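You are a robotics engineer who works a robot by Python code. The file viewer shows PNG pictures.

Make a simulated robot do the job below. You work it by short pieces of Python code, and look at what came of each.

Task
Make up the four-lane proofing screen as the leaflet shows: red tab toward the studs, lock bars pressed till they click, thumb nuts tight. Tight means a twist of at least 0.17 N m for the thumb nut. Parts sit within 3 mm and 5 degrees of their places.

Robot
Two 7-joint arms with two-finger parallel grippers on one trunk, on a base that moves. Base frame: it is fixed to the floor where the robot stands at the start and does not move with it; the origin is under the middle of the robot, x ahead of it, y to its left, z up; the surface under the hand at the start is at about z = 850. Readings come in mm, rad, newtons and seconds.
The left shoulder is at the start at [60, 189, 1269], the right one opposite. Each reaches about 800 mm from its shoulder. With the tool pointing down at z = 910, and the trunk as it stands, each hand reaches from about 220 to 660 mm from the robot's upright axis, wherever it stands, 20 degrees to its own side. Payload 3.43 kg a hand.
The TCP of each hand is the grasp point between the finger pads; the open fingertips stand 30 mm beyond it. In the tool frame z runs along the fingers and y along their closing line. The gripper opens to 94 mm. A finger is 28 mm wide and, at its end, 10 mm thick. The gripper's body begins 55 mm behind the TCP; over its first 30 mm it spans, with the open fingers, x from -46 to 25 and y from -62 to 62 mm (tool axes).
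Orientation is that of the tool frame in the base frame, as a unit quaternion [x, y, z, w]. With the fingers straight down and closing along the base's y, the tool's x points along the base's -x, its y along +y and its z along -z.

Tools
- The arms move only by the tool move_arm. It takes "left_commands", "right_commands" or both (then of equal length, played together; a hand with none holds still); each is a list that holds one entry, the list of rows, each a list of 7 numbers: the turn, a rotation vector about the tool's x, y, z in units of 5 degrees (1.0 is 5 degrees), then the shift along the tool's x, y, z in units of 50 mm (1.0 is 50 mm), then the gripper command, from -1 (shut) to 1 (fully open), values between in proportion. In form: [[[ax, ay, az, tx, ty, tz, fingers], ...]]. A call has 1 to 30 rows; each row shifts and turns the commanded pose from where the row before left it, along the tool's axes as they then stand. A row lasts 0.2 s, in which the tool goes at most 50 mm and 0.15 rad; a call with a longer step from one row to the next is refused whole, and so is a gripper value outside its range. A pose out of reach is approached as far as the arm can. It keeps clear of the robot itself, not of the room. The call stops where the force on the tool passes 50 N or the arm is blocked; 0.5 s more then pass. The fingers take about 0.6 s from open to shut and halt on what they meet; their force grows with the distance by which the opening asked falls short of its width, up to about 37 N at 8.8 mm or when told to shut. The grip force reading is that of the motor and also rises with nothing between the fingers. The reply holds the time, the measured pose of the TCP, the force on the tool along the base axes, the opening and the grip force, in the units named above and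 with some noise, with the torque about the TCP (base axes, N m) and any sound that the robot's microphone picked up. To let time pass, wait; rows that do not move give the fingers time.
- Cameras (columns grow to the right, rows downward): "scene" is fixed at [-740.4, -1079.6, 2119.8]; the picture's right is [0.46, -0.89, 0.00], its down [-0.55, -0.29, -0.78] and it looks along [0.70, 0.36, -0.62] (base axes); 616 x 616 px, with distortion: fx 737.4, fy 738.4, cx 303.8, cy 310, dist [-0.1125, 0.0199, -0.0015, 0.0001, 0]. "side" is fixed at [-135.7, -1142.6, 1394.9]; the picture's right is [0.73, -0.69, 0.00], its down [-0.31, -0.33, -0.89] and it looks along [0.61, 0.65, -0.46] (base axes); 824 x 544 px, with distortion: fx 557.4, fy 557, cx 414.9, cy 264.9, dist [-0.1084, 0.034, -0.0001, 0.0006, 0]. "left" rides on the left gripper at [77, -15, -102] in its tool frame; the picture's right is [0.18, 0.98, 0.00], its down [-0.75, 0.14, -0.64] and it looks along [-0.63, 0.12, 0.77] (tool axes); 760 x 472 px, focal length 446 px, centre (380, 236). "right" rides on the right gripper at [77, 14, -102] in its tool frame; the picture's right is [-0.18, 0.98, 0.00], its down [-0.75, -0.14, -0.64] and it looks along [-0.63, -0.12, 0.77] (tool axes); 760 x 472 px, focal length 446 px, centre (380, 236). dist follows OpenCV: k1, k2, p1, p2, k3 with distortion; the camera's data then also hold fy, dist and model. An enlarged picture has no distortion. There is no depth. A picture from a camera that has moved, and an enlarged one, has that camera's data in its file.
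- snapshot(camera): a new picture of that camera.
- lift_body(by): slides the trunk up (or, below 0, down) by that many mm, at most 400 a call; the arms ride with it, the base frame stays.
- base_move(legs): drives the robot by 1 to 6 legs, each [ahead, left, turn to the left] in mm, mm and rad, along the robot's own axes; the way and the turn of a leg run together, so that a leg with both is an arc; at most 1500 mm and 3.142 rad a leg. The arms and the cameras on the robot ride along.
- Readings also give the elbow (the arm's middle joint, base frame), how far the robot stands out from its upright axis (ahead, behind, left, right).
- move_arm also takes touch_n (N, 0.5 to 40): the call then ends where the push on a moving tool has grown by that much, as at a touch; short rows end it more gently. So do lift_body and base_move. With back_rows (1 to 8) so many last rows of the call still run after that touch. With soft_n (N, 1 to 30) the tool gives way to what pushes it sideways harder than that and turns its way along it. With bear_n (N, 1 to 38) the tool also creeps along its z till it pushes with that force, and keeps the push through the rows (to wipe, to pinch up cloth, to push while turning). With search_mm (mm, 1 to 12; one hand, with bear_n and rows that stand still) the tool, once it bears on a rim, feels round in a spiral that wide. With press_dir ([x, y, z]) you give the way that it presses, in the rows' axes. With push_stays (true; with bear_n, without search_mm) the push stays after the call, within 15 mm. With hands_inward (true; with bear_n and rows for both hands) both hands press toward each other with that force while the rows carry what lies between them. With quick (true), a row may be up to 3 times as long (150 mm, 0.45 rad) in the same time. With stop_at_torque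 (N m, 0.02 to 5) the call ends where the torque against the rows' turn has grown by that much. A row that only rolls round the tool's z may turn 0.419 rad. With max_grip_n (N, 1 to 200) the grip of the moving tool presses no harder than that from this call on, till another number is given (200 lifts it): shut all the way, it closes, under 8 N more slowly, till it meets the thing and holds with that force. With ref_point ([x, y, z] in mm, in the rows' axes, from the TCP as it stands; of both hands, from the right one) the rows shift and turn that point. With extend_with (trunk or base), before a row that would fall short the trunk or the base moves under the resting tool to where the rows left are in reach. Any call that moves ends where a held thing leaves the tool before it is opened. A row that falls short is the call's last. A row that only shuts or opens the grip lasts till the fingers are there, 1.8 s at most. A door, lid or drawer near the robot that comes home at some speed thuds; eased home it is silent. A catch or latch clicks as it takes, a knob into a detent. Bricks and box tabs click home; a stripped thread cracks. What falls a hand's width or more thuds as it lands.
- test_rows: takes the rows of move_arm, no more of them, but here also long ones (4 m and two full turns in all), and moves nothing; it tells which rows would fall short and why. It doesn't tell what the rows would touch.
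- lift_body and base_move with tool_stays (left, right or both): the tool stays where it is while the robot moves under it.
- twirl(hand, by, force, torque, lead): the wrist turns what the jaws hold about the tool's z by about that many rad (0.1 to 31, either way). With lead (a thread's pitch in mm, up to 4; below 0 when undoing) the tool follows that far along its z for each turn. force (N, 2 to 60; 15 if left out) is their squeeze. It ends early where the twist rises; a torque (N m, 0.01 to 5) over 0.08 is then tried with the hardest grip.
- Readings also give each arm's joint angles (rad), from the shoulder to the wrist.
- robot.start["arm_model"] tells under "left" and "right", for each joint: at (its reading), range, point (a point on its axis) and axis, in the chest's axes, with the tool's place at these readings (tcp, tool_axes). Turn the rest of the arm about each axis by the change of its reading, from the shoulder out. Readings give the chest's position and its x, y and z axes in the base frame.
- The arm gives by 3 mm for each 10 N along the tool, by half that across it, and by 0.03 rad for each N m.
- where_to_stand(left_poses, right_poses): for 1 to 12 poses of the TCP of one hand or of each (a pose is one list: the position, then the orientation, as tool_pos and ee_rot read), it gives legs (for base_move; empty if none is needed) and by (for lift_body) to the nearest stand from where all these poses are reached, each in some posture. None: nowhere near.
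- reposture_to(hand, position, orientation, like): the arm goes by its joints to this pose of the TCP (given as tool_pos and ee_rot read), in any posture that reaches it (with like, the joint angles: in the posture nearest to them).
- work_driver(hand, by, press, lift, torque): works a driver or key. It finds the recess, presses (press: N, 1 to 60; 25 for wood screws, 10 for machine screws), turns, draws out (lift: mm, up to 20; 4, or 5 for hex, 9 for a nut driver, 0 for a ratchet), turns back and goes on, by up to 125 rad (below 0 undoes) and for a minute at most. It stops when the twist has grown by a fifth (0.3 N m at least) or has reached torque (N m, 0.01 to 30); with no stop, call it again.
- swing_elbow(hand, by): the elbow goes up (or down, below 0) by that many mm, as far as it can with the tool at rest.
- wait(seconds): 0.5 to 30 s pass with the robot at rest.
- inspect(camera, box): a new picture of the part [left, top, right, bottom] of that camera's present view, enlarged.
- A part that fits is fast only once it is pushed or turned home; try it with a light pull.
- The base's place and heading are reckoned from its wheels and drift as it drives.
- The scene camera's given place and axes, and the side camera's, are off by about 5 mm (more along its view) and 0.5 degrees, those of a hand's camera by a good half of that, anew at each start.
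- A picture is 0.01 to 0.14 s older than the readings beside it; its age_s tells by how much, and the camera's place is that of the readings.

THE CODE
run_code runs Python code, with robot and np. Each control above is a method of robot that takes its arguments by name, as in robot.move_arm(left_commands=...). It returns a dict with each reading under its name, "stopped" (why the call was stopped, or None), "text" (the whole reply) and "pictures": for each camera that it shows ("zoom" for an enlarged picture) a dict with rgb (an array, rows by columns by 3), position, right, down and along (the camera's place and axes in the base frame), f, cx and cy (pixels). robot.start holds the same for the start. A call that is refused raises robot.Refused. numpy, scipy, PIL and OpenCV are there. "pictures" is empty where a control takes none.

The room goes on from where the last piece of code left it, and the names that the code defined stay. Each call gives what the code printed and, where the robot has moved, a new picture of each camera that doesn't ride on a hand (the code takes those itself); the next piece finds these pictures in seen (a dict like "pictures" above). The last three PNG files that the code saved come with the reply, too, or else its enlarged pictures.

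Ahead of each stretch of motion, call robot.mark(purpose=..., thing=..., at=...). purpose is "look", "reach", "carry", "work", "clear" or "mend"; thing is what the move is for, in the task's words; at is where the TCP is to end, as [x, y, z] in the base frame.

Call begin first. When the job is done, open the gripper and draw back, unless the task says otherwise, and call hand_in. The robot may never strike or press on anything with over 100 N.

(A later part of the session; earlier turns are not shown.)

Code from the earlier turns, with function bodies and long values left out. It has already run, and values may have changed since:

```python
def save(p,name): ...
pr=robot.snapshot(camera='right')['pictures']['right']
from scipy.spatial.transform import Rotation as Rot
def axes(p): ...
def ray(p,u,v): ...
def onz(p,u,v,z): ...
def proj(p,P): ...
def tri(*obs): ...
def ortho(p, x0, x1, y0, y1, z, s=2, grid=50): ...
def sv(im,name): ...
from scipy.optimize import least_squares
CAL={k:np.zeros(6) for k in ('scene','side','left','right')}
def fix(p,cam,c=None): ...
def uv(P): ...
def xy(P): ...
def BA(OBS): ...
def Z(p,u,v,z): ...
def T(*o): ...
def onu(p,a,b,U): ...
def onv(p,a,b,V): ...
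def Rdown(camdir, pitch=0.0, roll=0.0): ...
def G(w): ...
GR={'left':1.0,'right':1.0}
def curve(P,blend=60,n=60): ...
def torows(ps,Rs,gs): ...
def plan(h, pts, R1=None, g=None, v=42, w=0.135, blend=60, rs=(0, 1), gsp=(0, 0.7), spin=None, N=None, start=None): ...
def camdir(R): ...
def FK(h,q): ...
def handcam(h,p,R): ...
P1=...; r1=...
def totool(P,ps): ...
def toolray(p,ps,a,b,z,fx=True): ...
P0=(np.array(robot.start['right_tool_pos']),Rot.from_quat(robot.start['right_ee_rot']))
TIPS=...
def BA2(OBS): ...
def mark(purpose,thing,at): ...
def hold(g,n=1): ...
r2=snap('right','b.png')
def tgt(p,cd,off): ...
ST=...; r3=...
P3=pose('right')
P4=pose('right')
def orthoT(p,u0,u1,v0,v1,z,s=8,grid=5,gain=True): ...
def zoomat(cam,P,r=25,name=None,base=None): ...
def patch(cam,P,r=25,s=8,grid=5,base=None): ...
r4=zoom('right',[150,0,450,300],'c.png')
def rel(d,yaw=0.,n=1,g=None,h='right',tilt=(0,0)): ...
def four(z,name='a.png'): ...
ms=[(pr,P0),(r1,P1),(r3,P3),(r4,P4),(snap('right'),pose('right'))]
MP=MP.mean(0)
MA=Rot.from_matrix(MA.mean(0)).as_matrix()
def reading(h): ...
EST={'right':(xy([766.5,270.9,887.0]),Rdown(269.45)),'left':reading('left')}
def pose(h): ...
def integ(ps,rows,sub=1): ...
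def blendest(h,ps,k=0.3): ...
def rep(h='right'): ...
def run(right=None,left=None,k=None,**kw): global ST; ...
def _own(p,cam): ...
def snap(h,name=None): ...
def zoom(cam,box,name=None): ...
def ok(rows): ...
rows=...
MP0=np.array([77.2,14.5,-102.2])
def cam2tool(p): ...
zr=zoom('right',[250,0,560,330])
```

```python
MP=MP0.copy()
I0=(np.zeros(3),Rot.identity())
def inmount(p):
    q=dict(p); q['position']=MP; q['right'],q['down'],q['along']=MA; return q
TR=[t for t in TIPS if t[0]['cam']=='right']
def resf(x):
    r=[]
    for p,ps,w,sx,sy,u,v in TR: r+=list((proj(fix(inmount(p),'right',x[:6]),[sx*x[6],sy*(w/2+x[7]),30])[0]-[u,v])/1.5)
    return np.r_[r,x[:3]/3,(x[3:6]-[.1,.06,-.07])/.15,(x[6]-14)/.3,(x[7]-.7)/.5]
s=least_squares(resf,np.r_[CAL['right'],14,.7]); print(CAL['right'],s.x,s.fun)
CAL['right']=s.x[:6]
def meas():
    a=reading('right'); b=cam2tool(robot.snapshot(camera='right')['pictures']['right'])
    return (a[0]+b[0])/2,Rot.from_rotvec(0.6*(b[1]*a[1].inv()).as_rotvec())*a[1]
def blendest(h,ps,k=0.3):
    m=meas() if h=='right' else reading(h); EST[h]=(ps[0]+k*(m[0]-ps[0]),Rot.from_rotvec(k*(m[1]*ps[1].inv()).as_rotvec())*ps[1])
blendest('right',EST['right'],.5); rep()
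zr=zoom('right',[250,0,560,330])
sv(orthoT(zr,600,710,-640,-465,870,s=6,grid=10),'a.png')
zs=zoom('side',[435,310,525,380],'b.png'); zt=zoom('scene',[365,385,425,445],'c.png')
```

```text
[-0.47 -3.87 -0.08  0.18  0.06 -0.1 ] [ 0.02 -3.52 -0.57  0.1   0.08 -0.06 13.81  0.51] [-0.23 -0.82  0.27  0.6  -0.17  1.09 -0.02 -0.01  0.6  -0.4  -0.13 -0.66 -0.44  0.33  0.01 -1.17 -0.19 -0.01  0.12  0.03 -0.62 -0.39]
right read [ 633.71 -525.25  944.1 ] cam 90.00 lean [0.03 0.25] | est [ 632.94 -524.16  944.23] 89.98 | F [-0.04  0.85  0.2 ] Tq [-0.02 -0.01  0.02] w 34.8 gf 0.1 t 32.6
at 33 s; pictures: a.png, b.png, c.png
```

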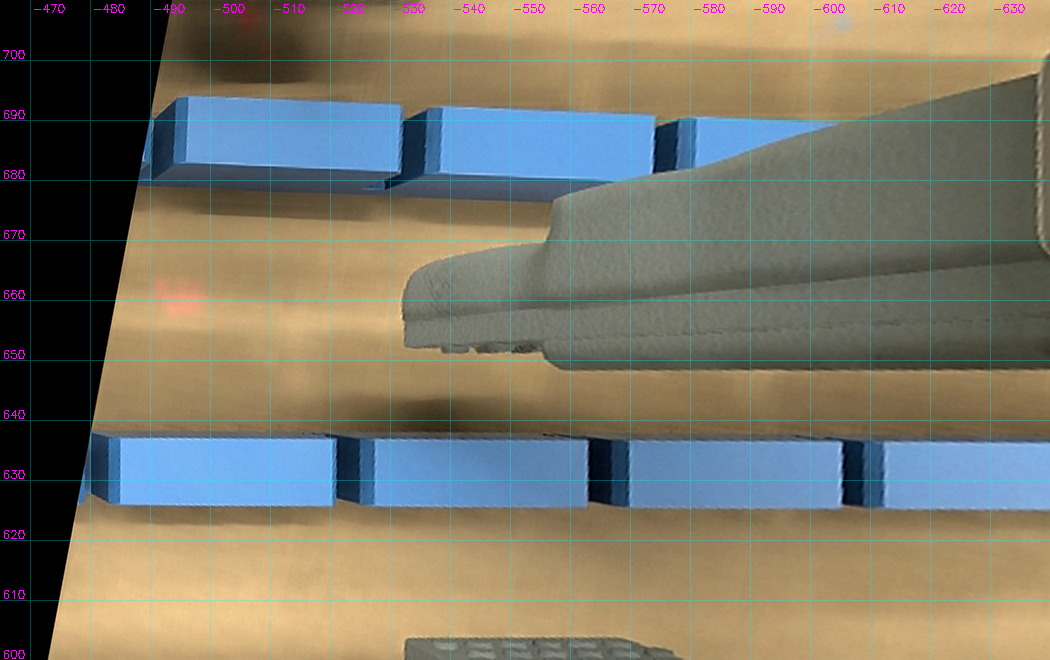

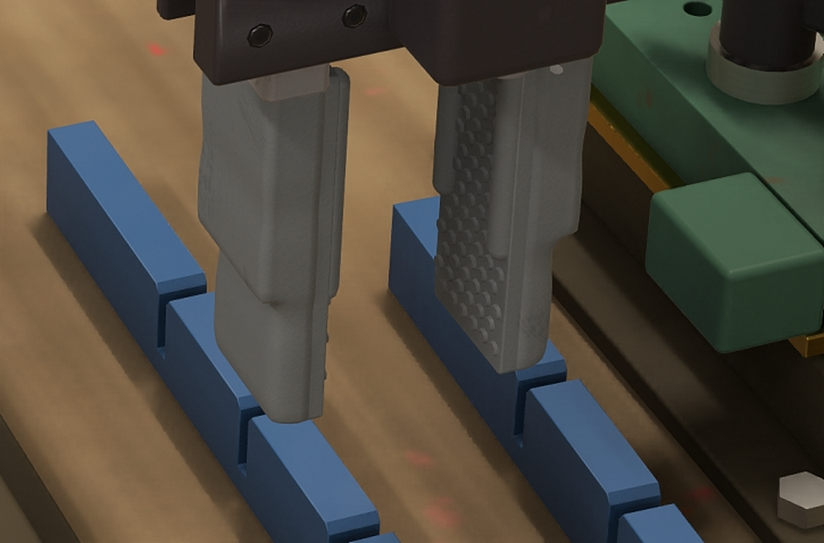

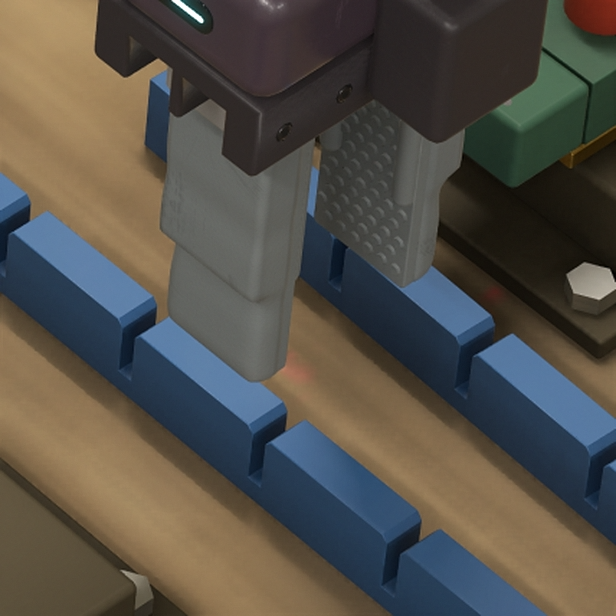

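```python
a,e=T((zs,322,417),(zt,286,369)); b,e2=T((zs,501,373),(zt,403,287)); print(a,e,b,e2,(a+b)/2+[0,13.8,30])
print(T((zs,153,284),(zt,119,318)),T((zs,202,274),(zt,154,296)))
print(T((zs,607,491),(zt,457,338)),T((zs,657,479),(zt,491,315)))
```

```text
[ 613.45 -536.83  912.43] [0.05, 0.05] [ 651.18 -535.55  911.78] [0.08, 0.08] [ 632.32 -522.39  942.1 ]
(array([ 587.85, -511.52,  928.92]), [3.07, 3.07]) (array([ 597.64, -512.17,  929.43]), [2.82, 2.82])
(array([ 680.07, -529.41,  871.3 ]), [0.14, 0.14]) (array([ 691.24, -529.31,  871.14]), [0.08, 0.08])
at 33 s; pictures: none, as the robot has not moved
```

```python
mark('reach','blue lock bar',[631.5,-523,895])
run(plan('right',[[631.5,-523,895]],Rdown(89.78),G(22),v=25))
zr=zoom('right',[280,40,500,330],'a.png'); zs=zoom('side',[435,330,525,400],'b.png'); zt=zoom('scene',[365,390,425,450],'c.png')
```

```text
right read [ 630.92 -523.28  893.9 ] cam 90.00 lean [ 0.13 -0.22] | est [ 631.2  -522.95  894.71] 89.82 | F [ 0.13 -0.05  0.  ] Tq [ 0.01 -0.03 -0.01] w 21.9 gf 0.1 t 33.8
at 34 s; pictures: scene, side, a.png, b.png, c.png
```

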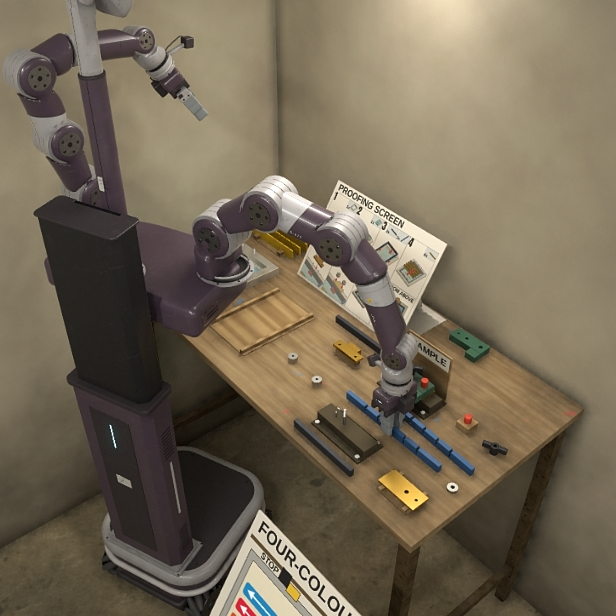

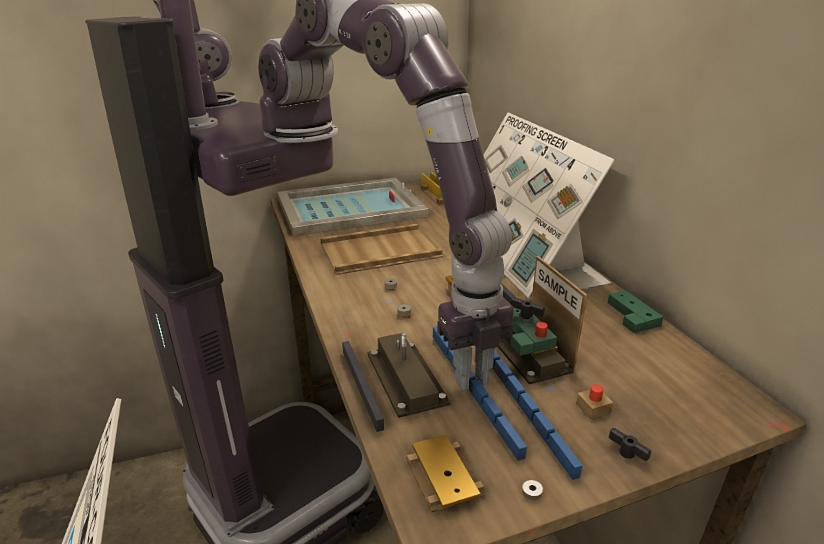

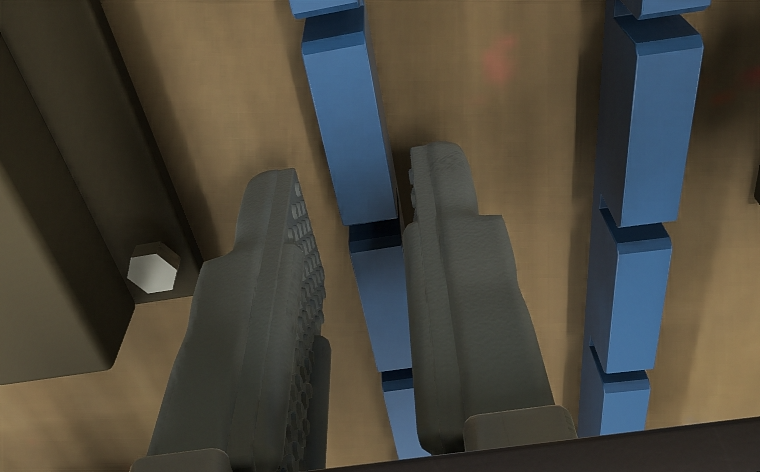

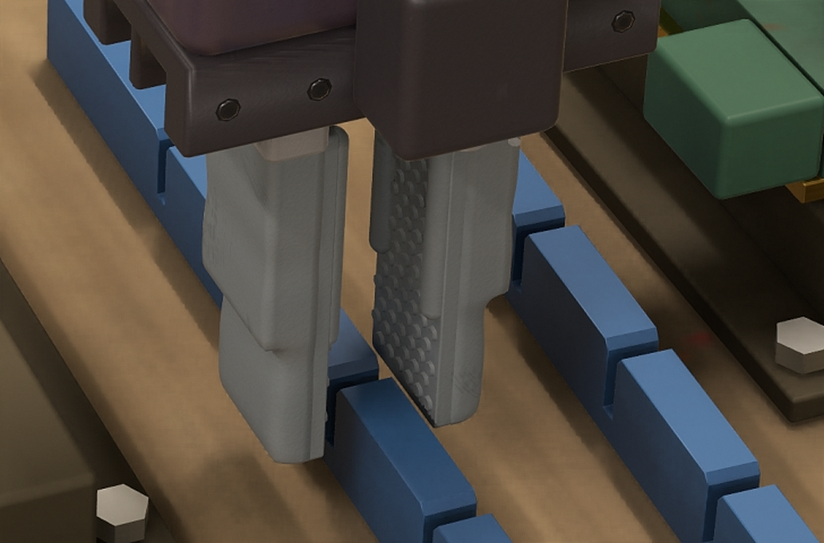

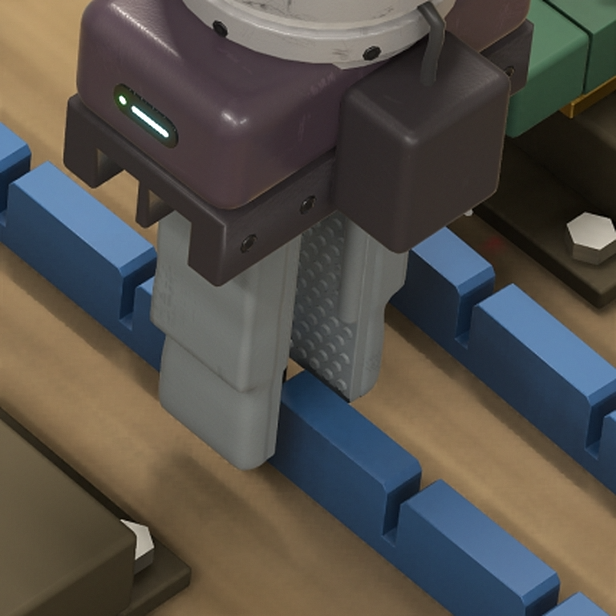

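```python
a,e=T((zs,323,457),(zt,274,457)); b,e2=T((zs,435,427),(zt,349,401)); tcp=(a+b)/2+[0,13.8,30]; print(a,e,b,e2,tcp)
sv(orthoT(zr,610,700,-590,-475,872,s=8,grid=5),'c.png')
if 890.5<tcp[2]<894.5:
    run(hold(-1))
    mark('carry','blue lock bar',[645.3,372,904])
    run(plan('right',[[631.3,-523,925]],v=15))
    zr=zoom('right',[280,40,500,330],'a.png'); zs=zoom('side',[410,290,560,470],'b.png')
```

```text
[ 617.02 -534.74  863.66] [0.13, 0.13] [ 641.68 -533.63  863.35] [0.25, 0.25] [ 629.35 -520.38  893.5 ]
right read [ 630.72 -522.82  894.  ] cam 90.00 lean [ 0.19 -0.13] | est [ 631.2  -522.95  894.71] 89.82 | F [ 0.45 -0.03  0.9 ] Tq [ 0.11  0.02 -0.01] w 10.7 gf 37.1 t 34.3
right read [ 629.41 -522.29  924.3 ] cam 90.00 lean [ 0.19 -0.13] | est [ 631.02 -522.82  924.81] 89.86 | F [-0.2   0.46 -0.3 ] Tq [ 0.01 -0.01  0.  ] w 10.7 gf 37.0 t 35.6
at 36 s; pictures: scene, side, c.png, a.png, b.png
```

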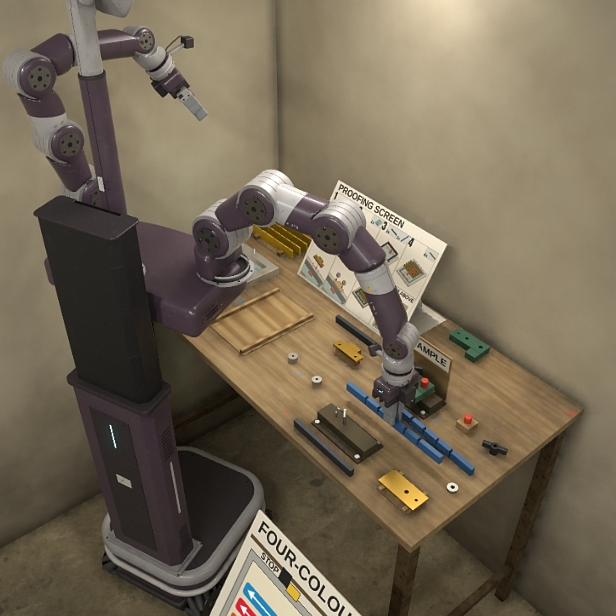

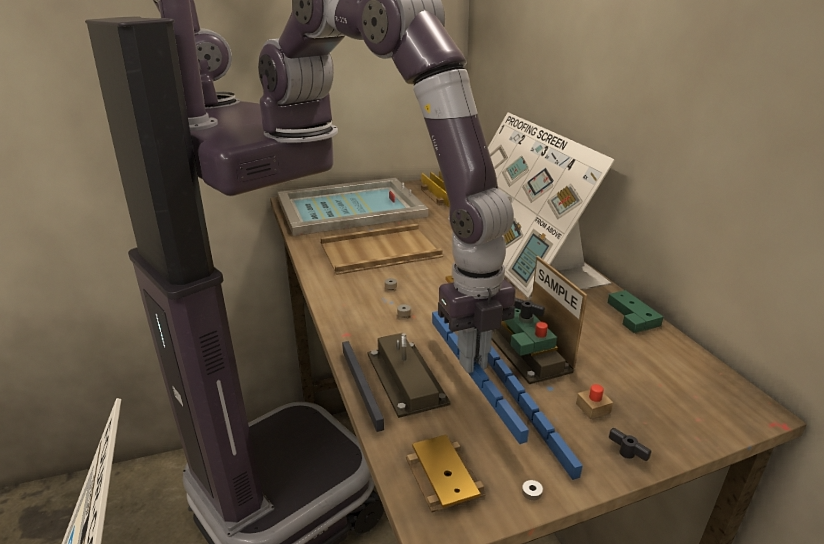

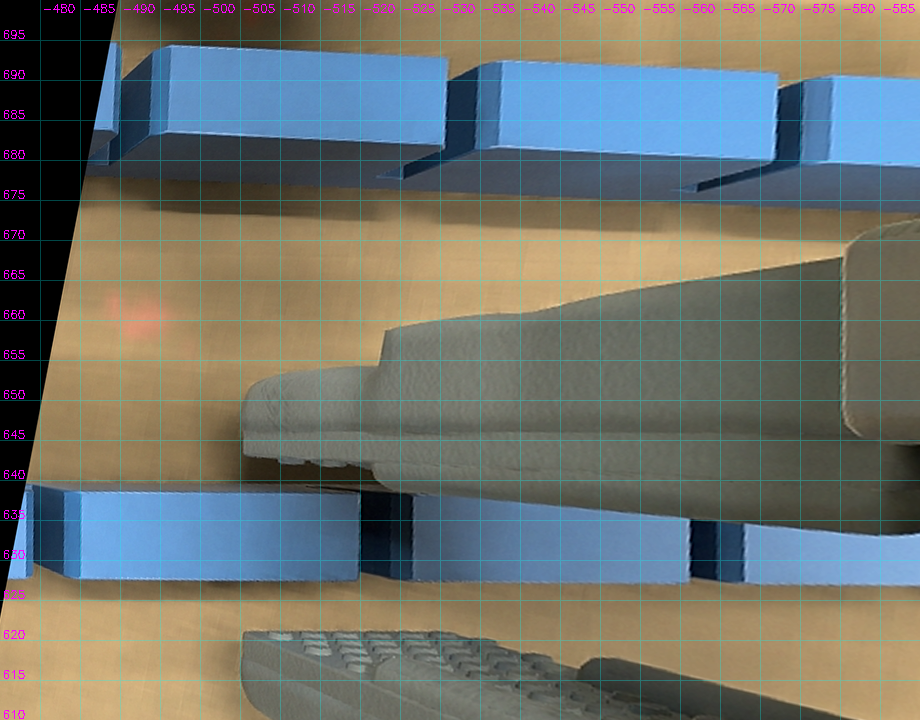

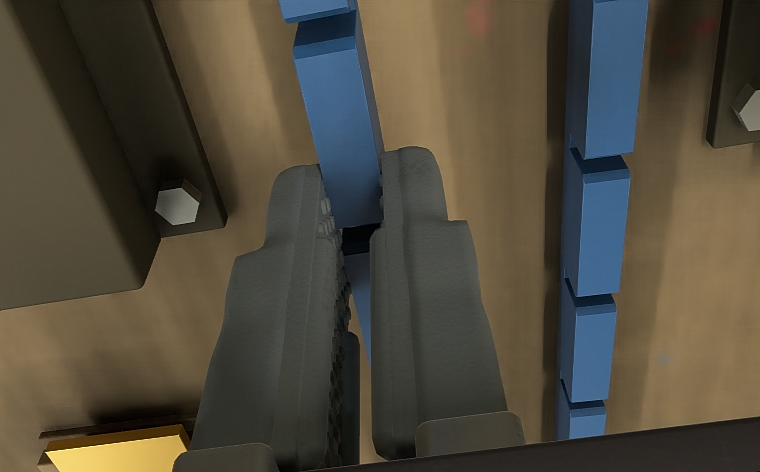

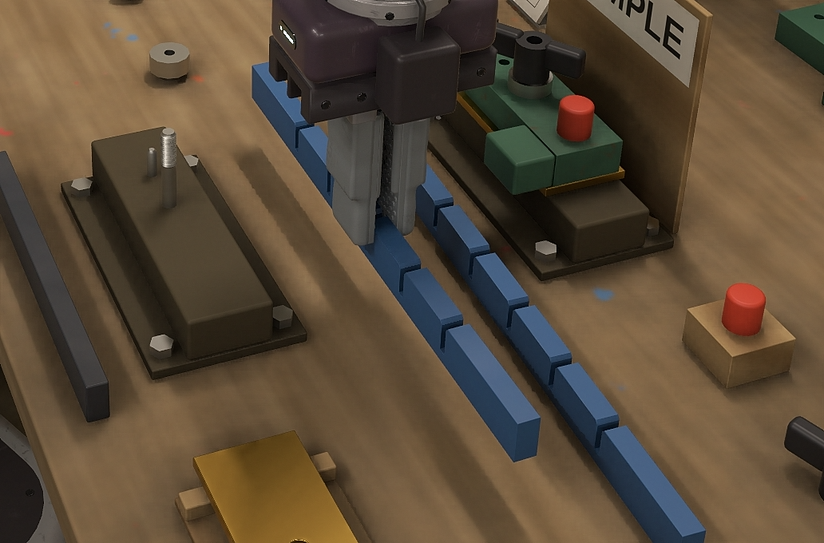

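```python
rows=plan('right',[[635,-470,960],[760,-130,960],[646,345,945],[645.3,371,923]],Rdown(179.75),blend=[40,200,30],rs=(.3,.95),w=.14,v=44)
if ok(rows):
    run(rows)
    za=zoom('left',[230,45,470,320],'c.png'); zc=zoom('side',[270,150,440,240],'b.png')
    b=snap('left'); sv(np.vstack([patch('left',[800,378,885],30,base=b),patch('left',[515,378,885],30,base=b)]),'a.png'); print(uv(fix(b,'left')['position']))
```

```text
23 rows: every row is in reach
right read [641.05 372.92 919.7 ] cam 179.57 lean [-0.31 -0.18] | est [643.44 372.   921.39] 179.67 | F [ 0.05  0.13 -0.9 ] Tq [-0.02 -0.01  0.01] w 10.7 gf 36.9 t 41.2
[ 637.9   233.1  1533.07]
at 41 s; pictures: scene, side, c.png, b.png, a.png
```

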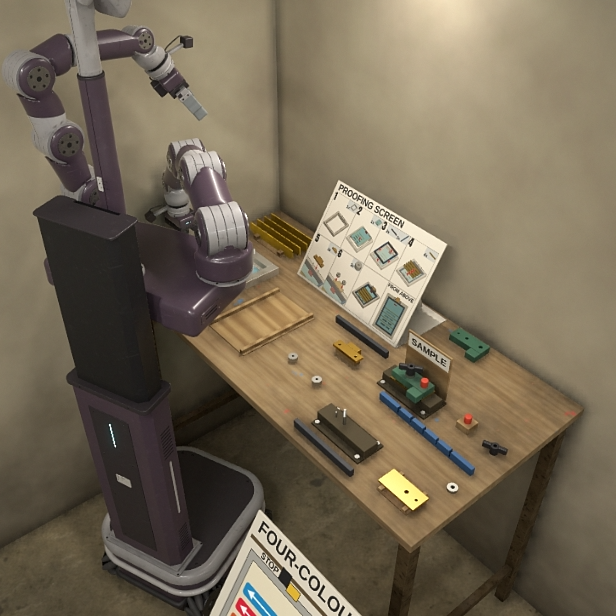

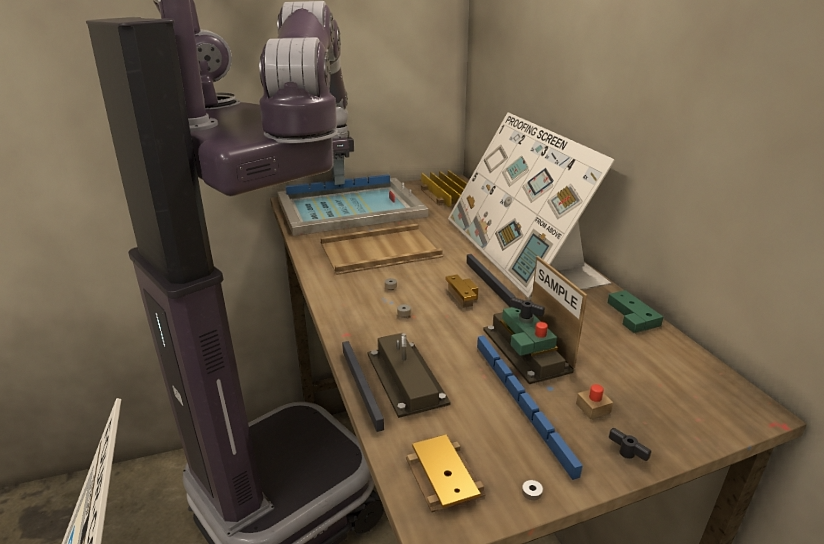

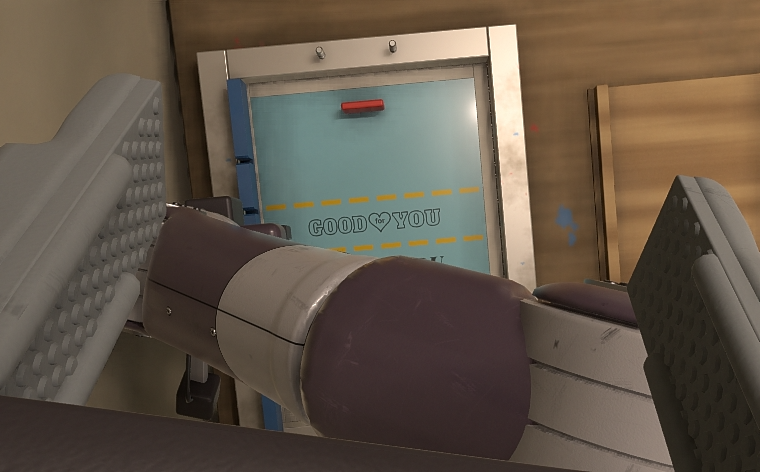

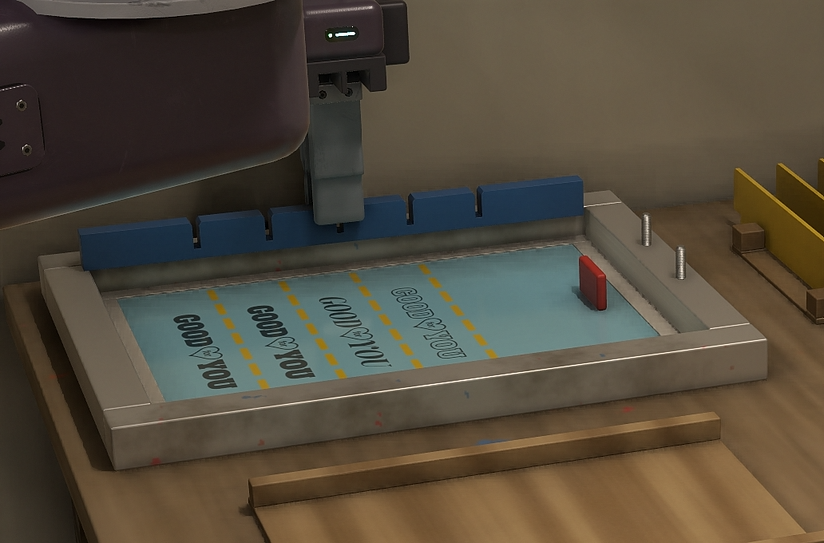

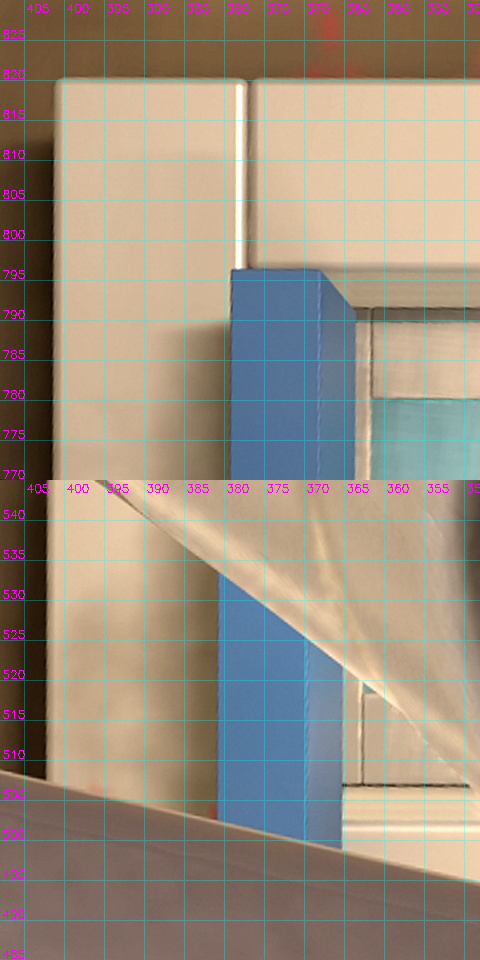

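```python
run(rel([4.6,0,-1],0.15,2)+hold(-1,1),touch_n=3)
b=snap('left'); sv(np.vstack([patch('left',[800,378,873],30,base=b),patch('left',[515,378,873],30,base=b)]),'a.png')
z1=zoom('side',[268,172,328,212],'b.png'); z2=zoom('side',[358,164,418,204],'c.png')
```

```text
right read [647.64 373.01 917.5 ] cam 179.57 lean [-0.29 -0.29] | est [647.82 372.33 919.6 ] 179.77 | F [-1.59 -0.35 -0.2 ] Tq [-0.04 -0.04 -0.04] w 10.7 gf 36.8 t 42.1
at 42 s; pictures: scene, side, a.png, b.png, c.png
```

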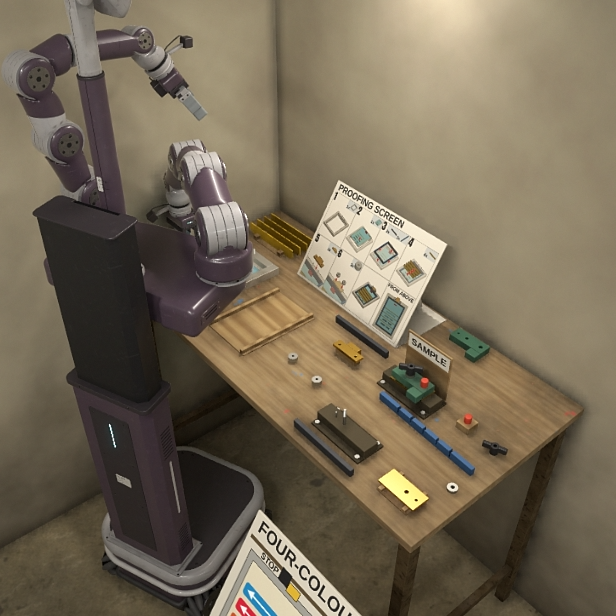

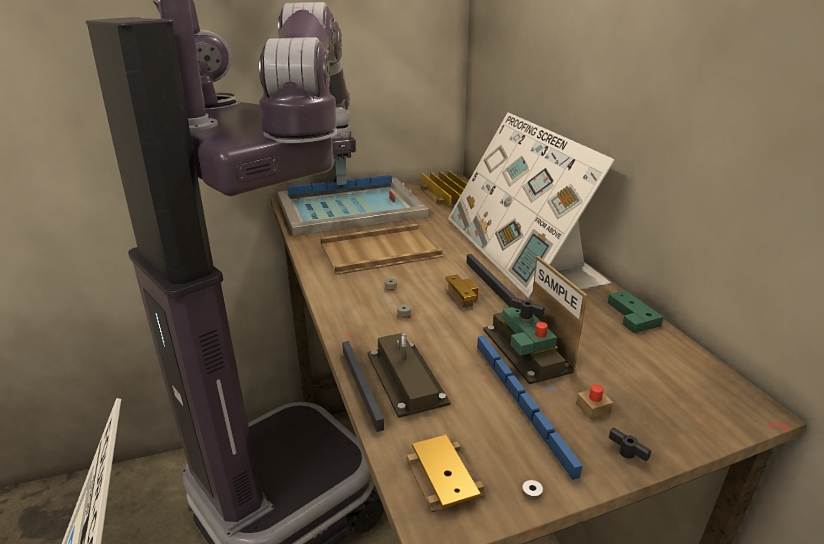

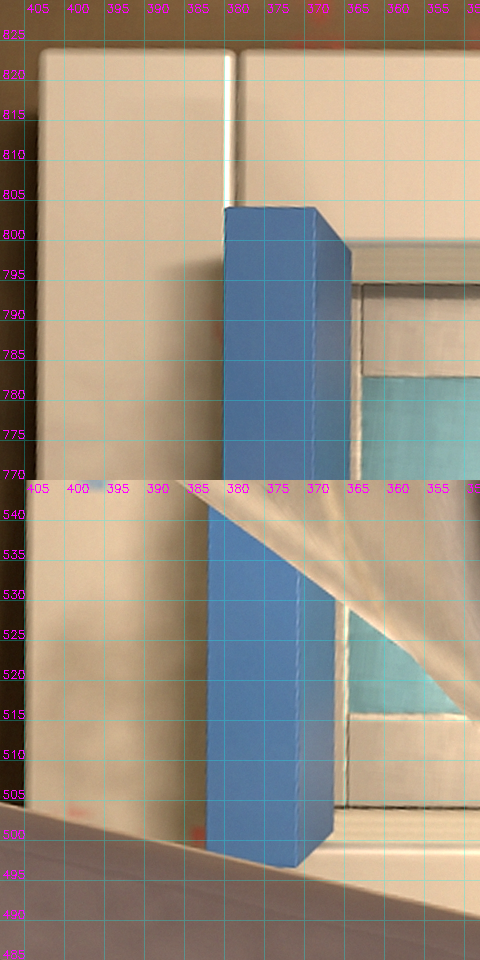

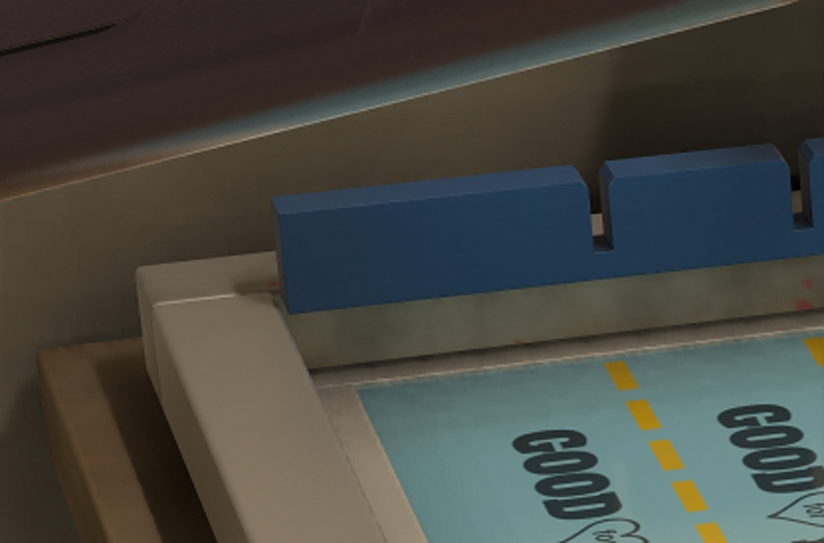

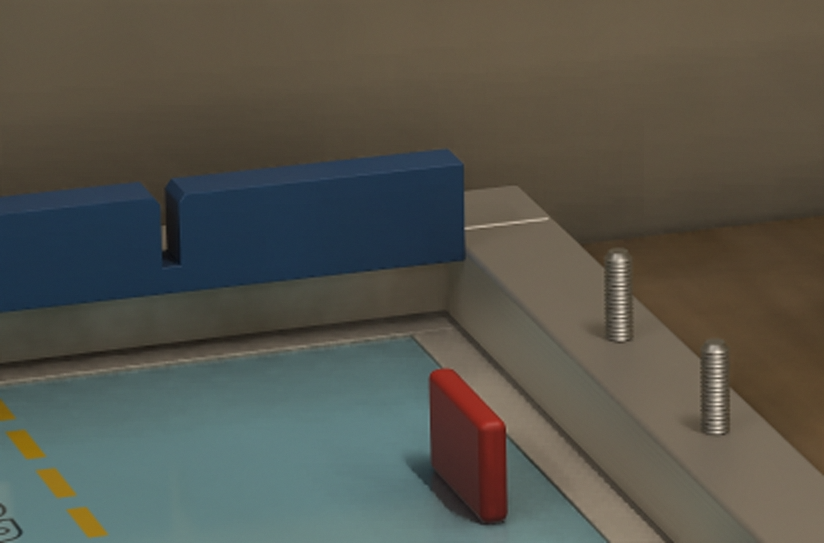

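```python
run(rel([0,0,-5],0,2)+rel([0,2.8,-6],0.1,3)+rel([0,0,-2.5],0,2),touch_n=4)
b=snap('left'); sv(np.vstack([patch('left',[800,378,878],30,base=b),patch('left',[515,378,878],30,base=b)]),'a.png')
z1=zoom('side',[270,160,420,230],'b.png'); zr=zoom('right',[220,0,560,330],'c.png')
```

```text
right read [647.7  375.42 906.1 ] cam 179.57 lean [-0.18 -0.27] | est [647.82 375.11 906.26] 179.81 | F [-2.88 -1.66  0.  ] Tq [ 0.01 -0.05  0.01] w 10.7 gf 36.9 t 43.9
at 44 s; pictures: scene, side, a.png, b.png, c.png
```

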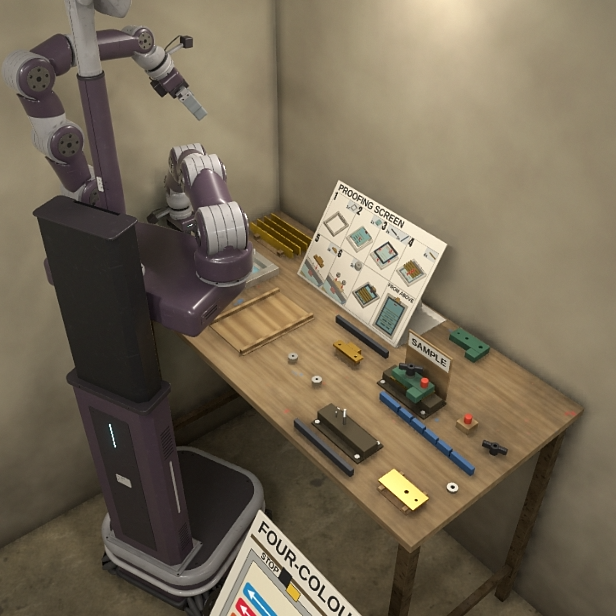

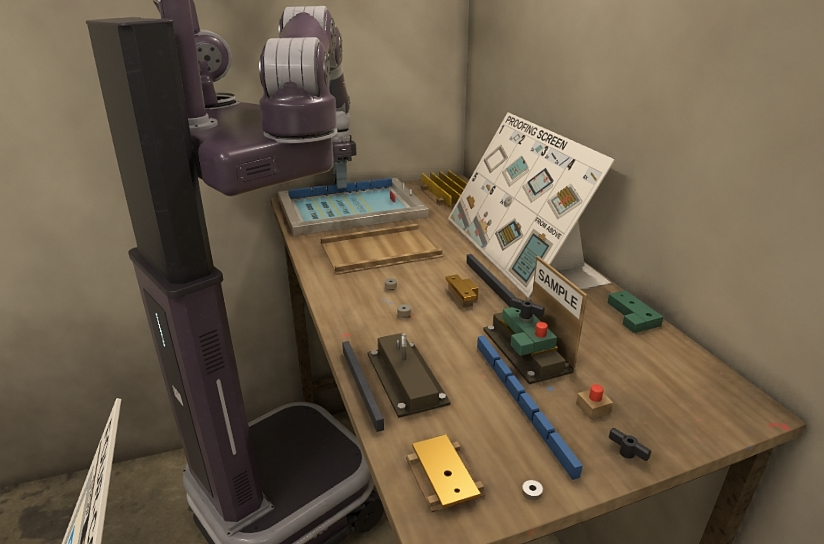

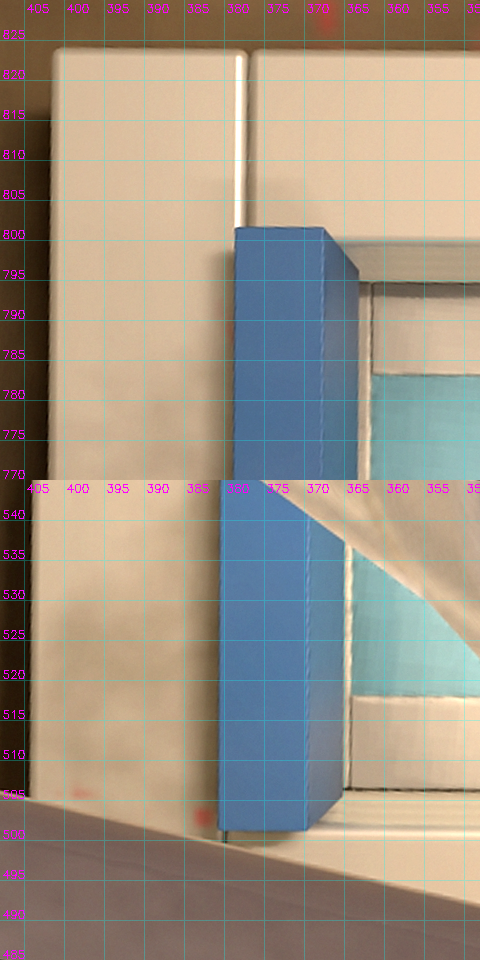

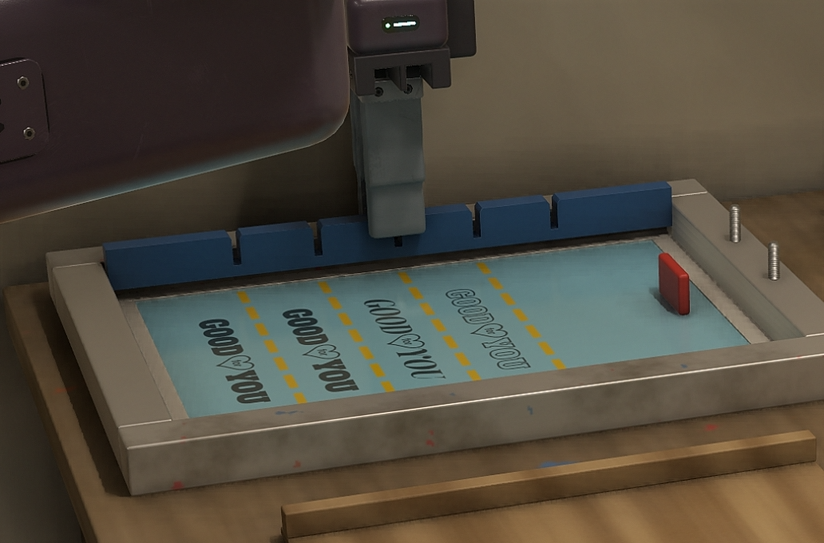

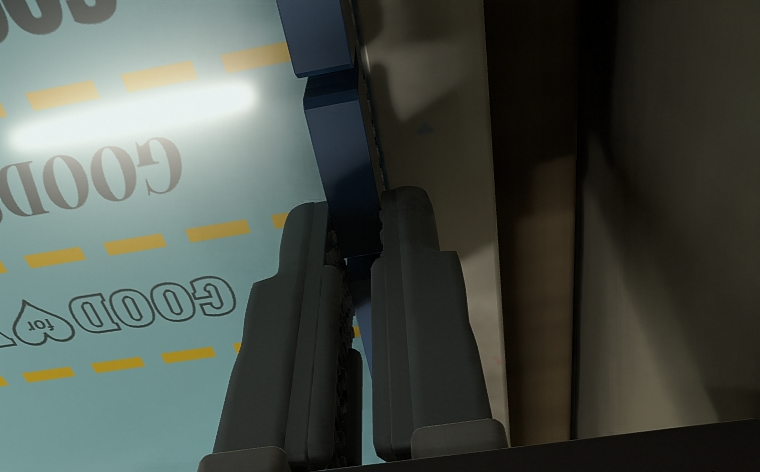

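```python
run(rel([-0.8,0,-1.5],0,1)+hold(G(18),2))
b=snap('left'); sv(np.vstack([patch('left',[800,378,876],30,base=b),patch('left',[515,378,876],30,base=b)]),'a.png')
z1=zoom('side',[270,160,420,230],'b.png'); zr=zoom('right',[220,0,560,330],'c.png')
```

```text
right read [648.5  376.09 904.9 ] cam 180.27 lean [-0.16 -0.38] | est [647.02 375.11 904.76] 179.81 | F [ 1.07  0.56 -0.1 ] Tq [ 0.01 -0.02 -0.01] w 17.4 gf 0.2 t 44.7
at 45 s; pictures: scene, side, a.png, b.png, c.png
```

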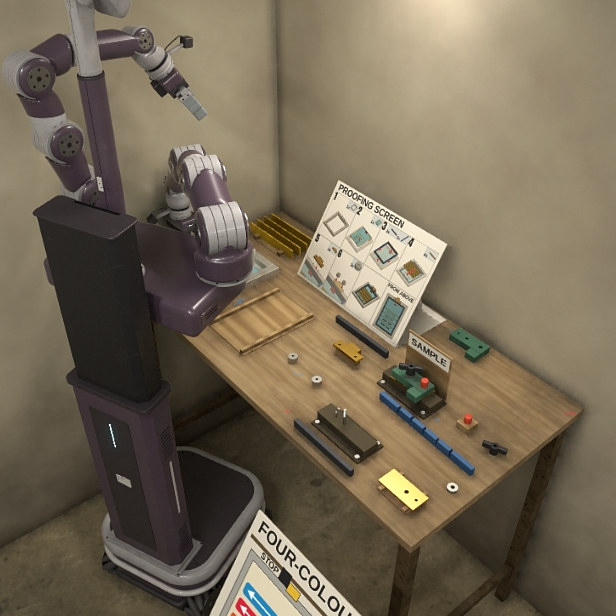

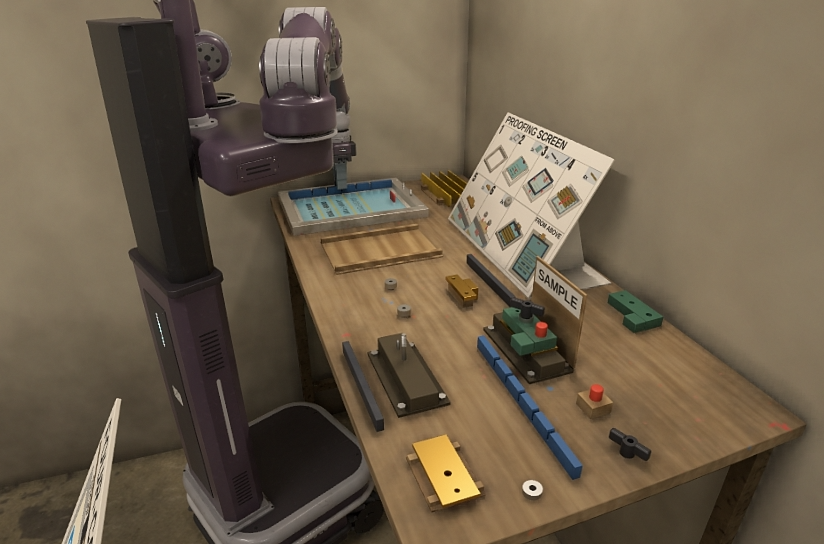

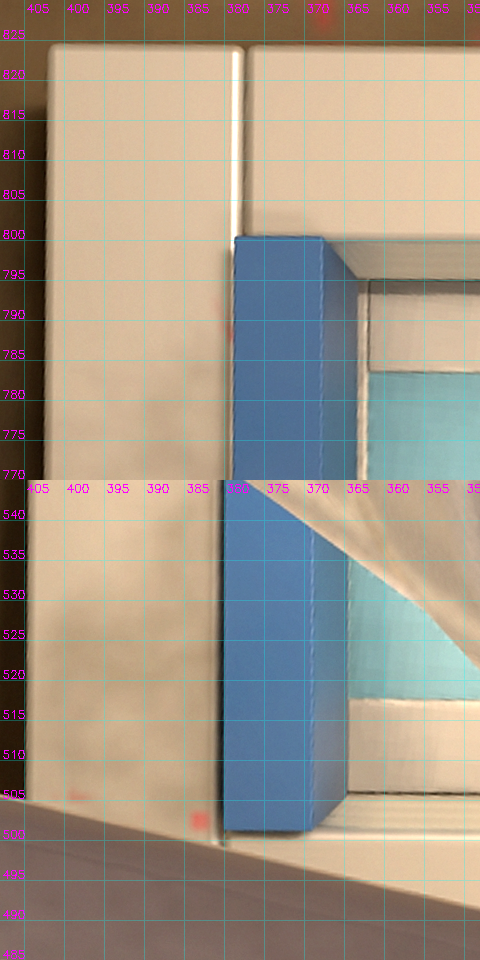

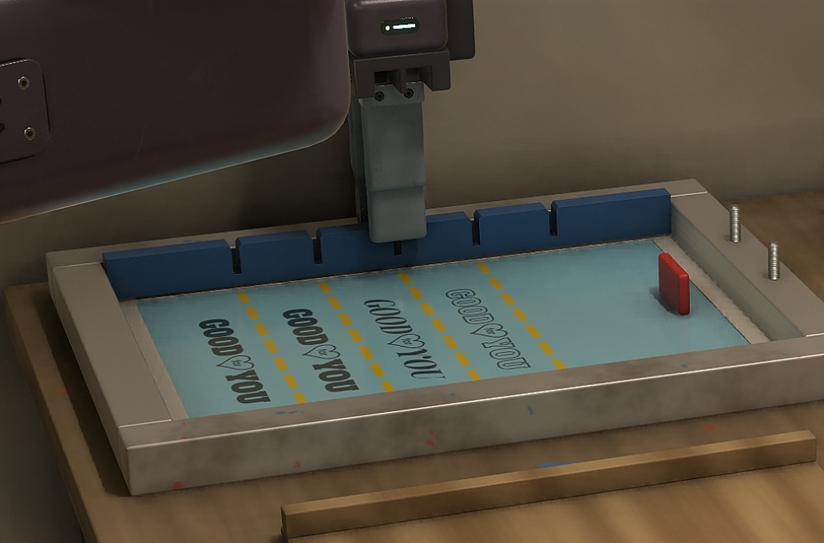

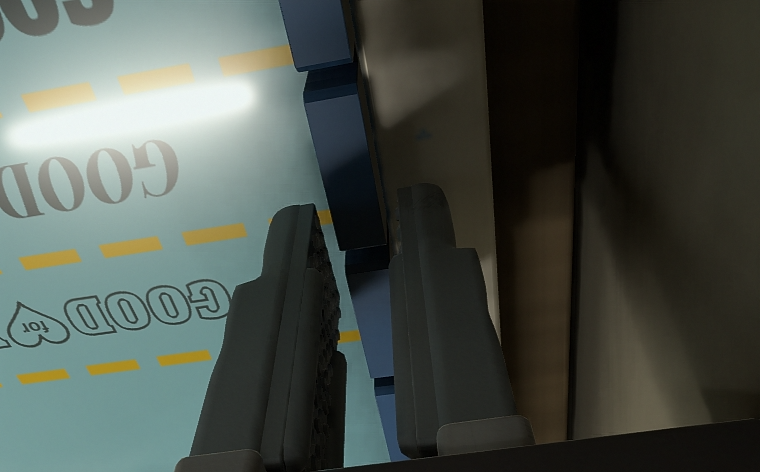

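```python
mark('work','blue lock bar',[647,374.5,905])
run(rel([0,-0.7,7],0,1)+hold(-1,1))
run(rel([0,0,-4],0,1)+rel([0,0,-8],0,8),touch_n=16)
print(ST['text'])
z1=zoom('side',[270,160,420,230],'b.png')
```

```text
right read [646.63 374.1  910.9 ] cam 180.16 lean [0. 0.] | est [647.06 374.51 911.63] 179.90 | F [ 0.26 -0.11  0.3 ] Tq [-0.04  0.01 -0.01] w 0.0 gf 28.4 t 45.4
right read [648.83 376.34 907.8 ] cam 180.16 lean [0. 0.] | est [647.42 374.93 907.64] 179.97 | F [0.75 1.3  1.6 ] Tq [ 0.06 -0.03  0.01] w 0.0 gf 29.2 t 47.7
    heard: snap | stopped in row 9 (right hand): the force on the tool changed by as much as was asked; the commanded pose now lies on the row's line, as far along as the tool got
clock: 47.7
left_tool_pos: [672.3, -30.8, 1409.4]
left_ee_rot: [0.9, -0.32, 0.292, 0.054]
left_wrist_force: [-0.5, -0.1, 0.8]
left_torque: [-0.02, 0.0, -0.01]
left_width: 94.3
left_gripper_force: 0.1
left_joint angles: [-0.298, -0.319, -0.119, 2.121, 0.157, 0.873, 2.702]
left_elbow: [309.6, 111.1, 1575.2]
right_tool_pos: [744.3, 92.9, 907.8]
right_ee_rot: [0.198, 0.98, 0.0, 0.0]
right_wrist_force: [1.2, 0.9, 1.6]
right_torque: [0.04, -0.05, 0.01]
right_width: 0.0
right_gripper_force: 29.2
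right_joint angles: [-0.841, 1.234, 0.363, 0.756, -0.002, 0.785, 1.23]
right_elbow: [599.2, -66.5, 1281.5]
right joints allow a turn about the tool's z of: [1.745, -4.189]
trunk travel left (down, up): [-839.0, 151.0]
robot x, y, heading: [328.7, -105.5, -0.009]
stands out: [464.0, 251.0, 272.0, 280.0]
chest position: [332.0, -105.1, 1265.8]
chest axes: [[1.0, -0.0092, -0.0007], [0.0092, 1.0, -0.0011], [0.0007, 0.0011, 1.0]]
heard: snap
stopped in row 9 (right hand): the force on the tool changed by as much as was asked; the commanded pose now lies on the row's line, as far along as the tool got
at 48 s; pictures: scene, side, b.png
```

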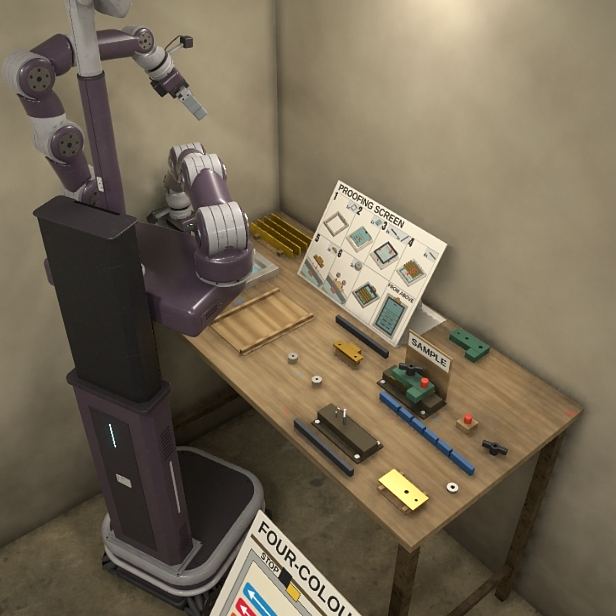

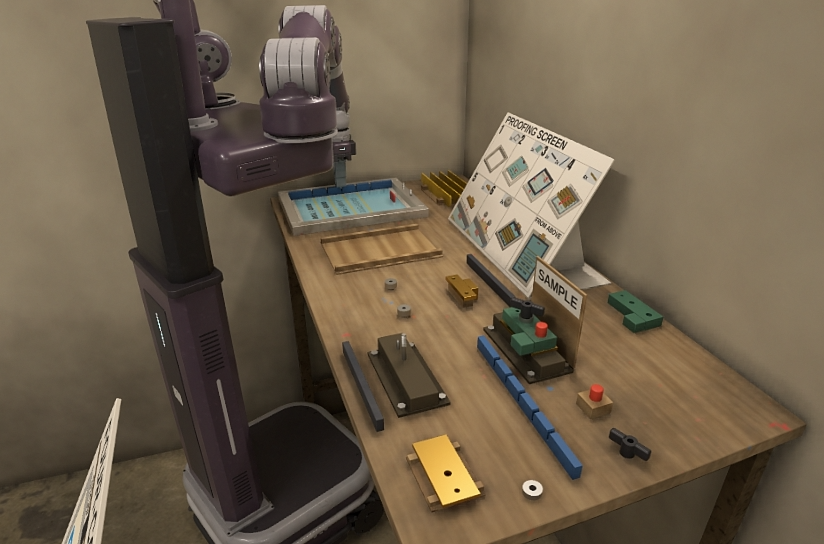

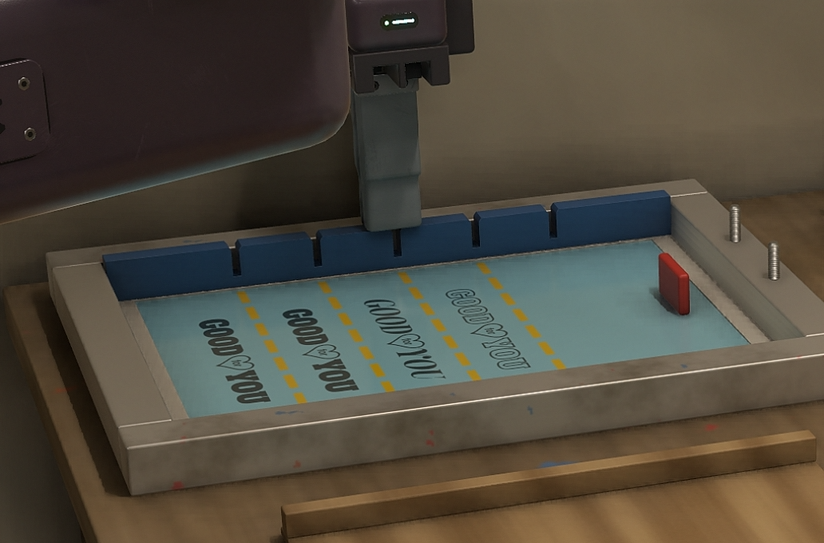

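```python
p=uv(EST['right'][0])
rows=plan('right',[[p[0],p[1]-10,950],[765,-130,965],[655,-470,965],[683,-571,940]],Rdown(87.6),G(34),blend=[30,200,50],rs=(.04,.9),gsp=(.1,.5),w=.14,v=46)
if ok(rows):
    mark('reach','blue lock bar',[685,-574.5,895]); run(rows)
    zr=zoom('right',[250,0,560,330],'b.png'); sv(orthoT(zr,660,710,-670,-530,872,s=8,grid=5),'a.png')
    za=zoom('left',[230,45,470,320],'c.png')
```

```text
24 rows: every row is in reach
right read [ 683.9  -573.36  943.9 ] cam 87.84 lean [ 0.12 -0.22] | est [ 683.53 -571.76  941.8 ] 87.76 | F [-0.11 -0.26 -0.2 ] Tq [-0.   -0.02  0.02] w 34.0 gf 0.1 t 53.9
at 54 s; pictures: scene, side, b.png, a.png, c.png
```

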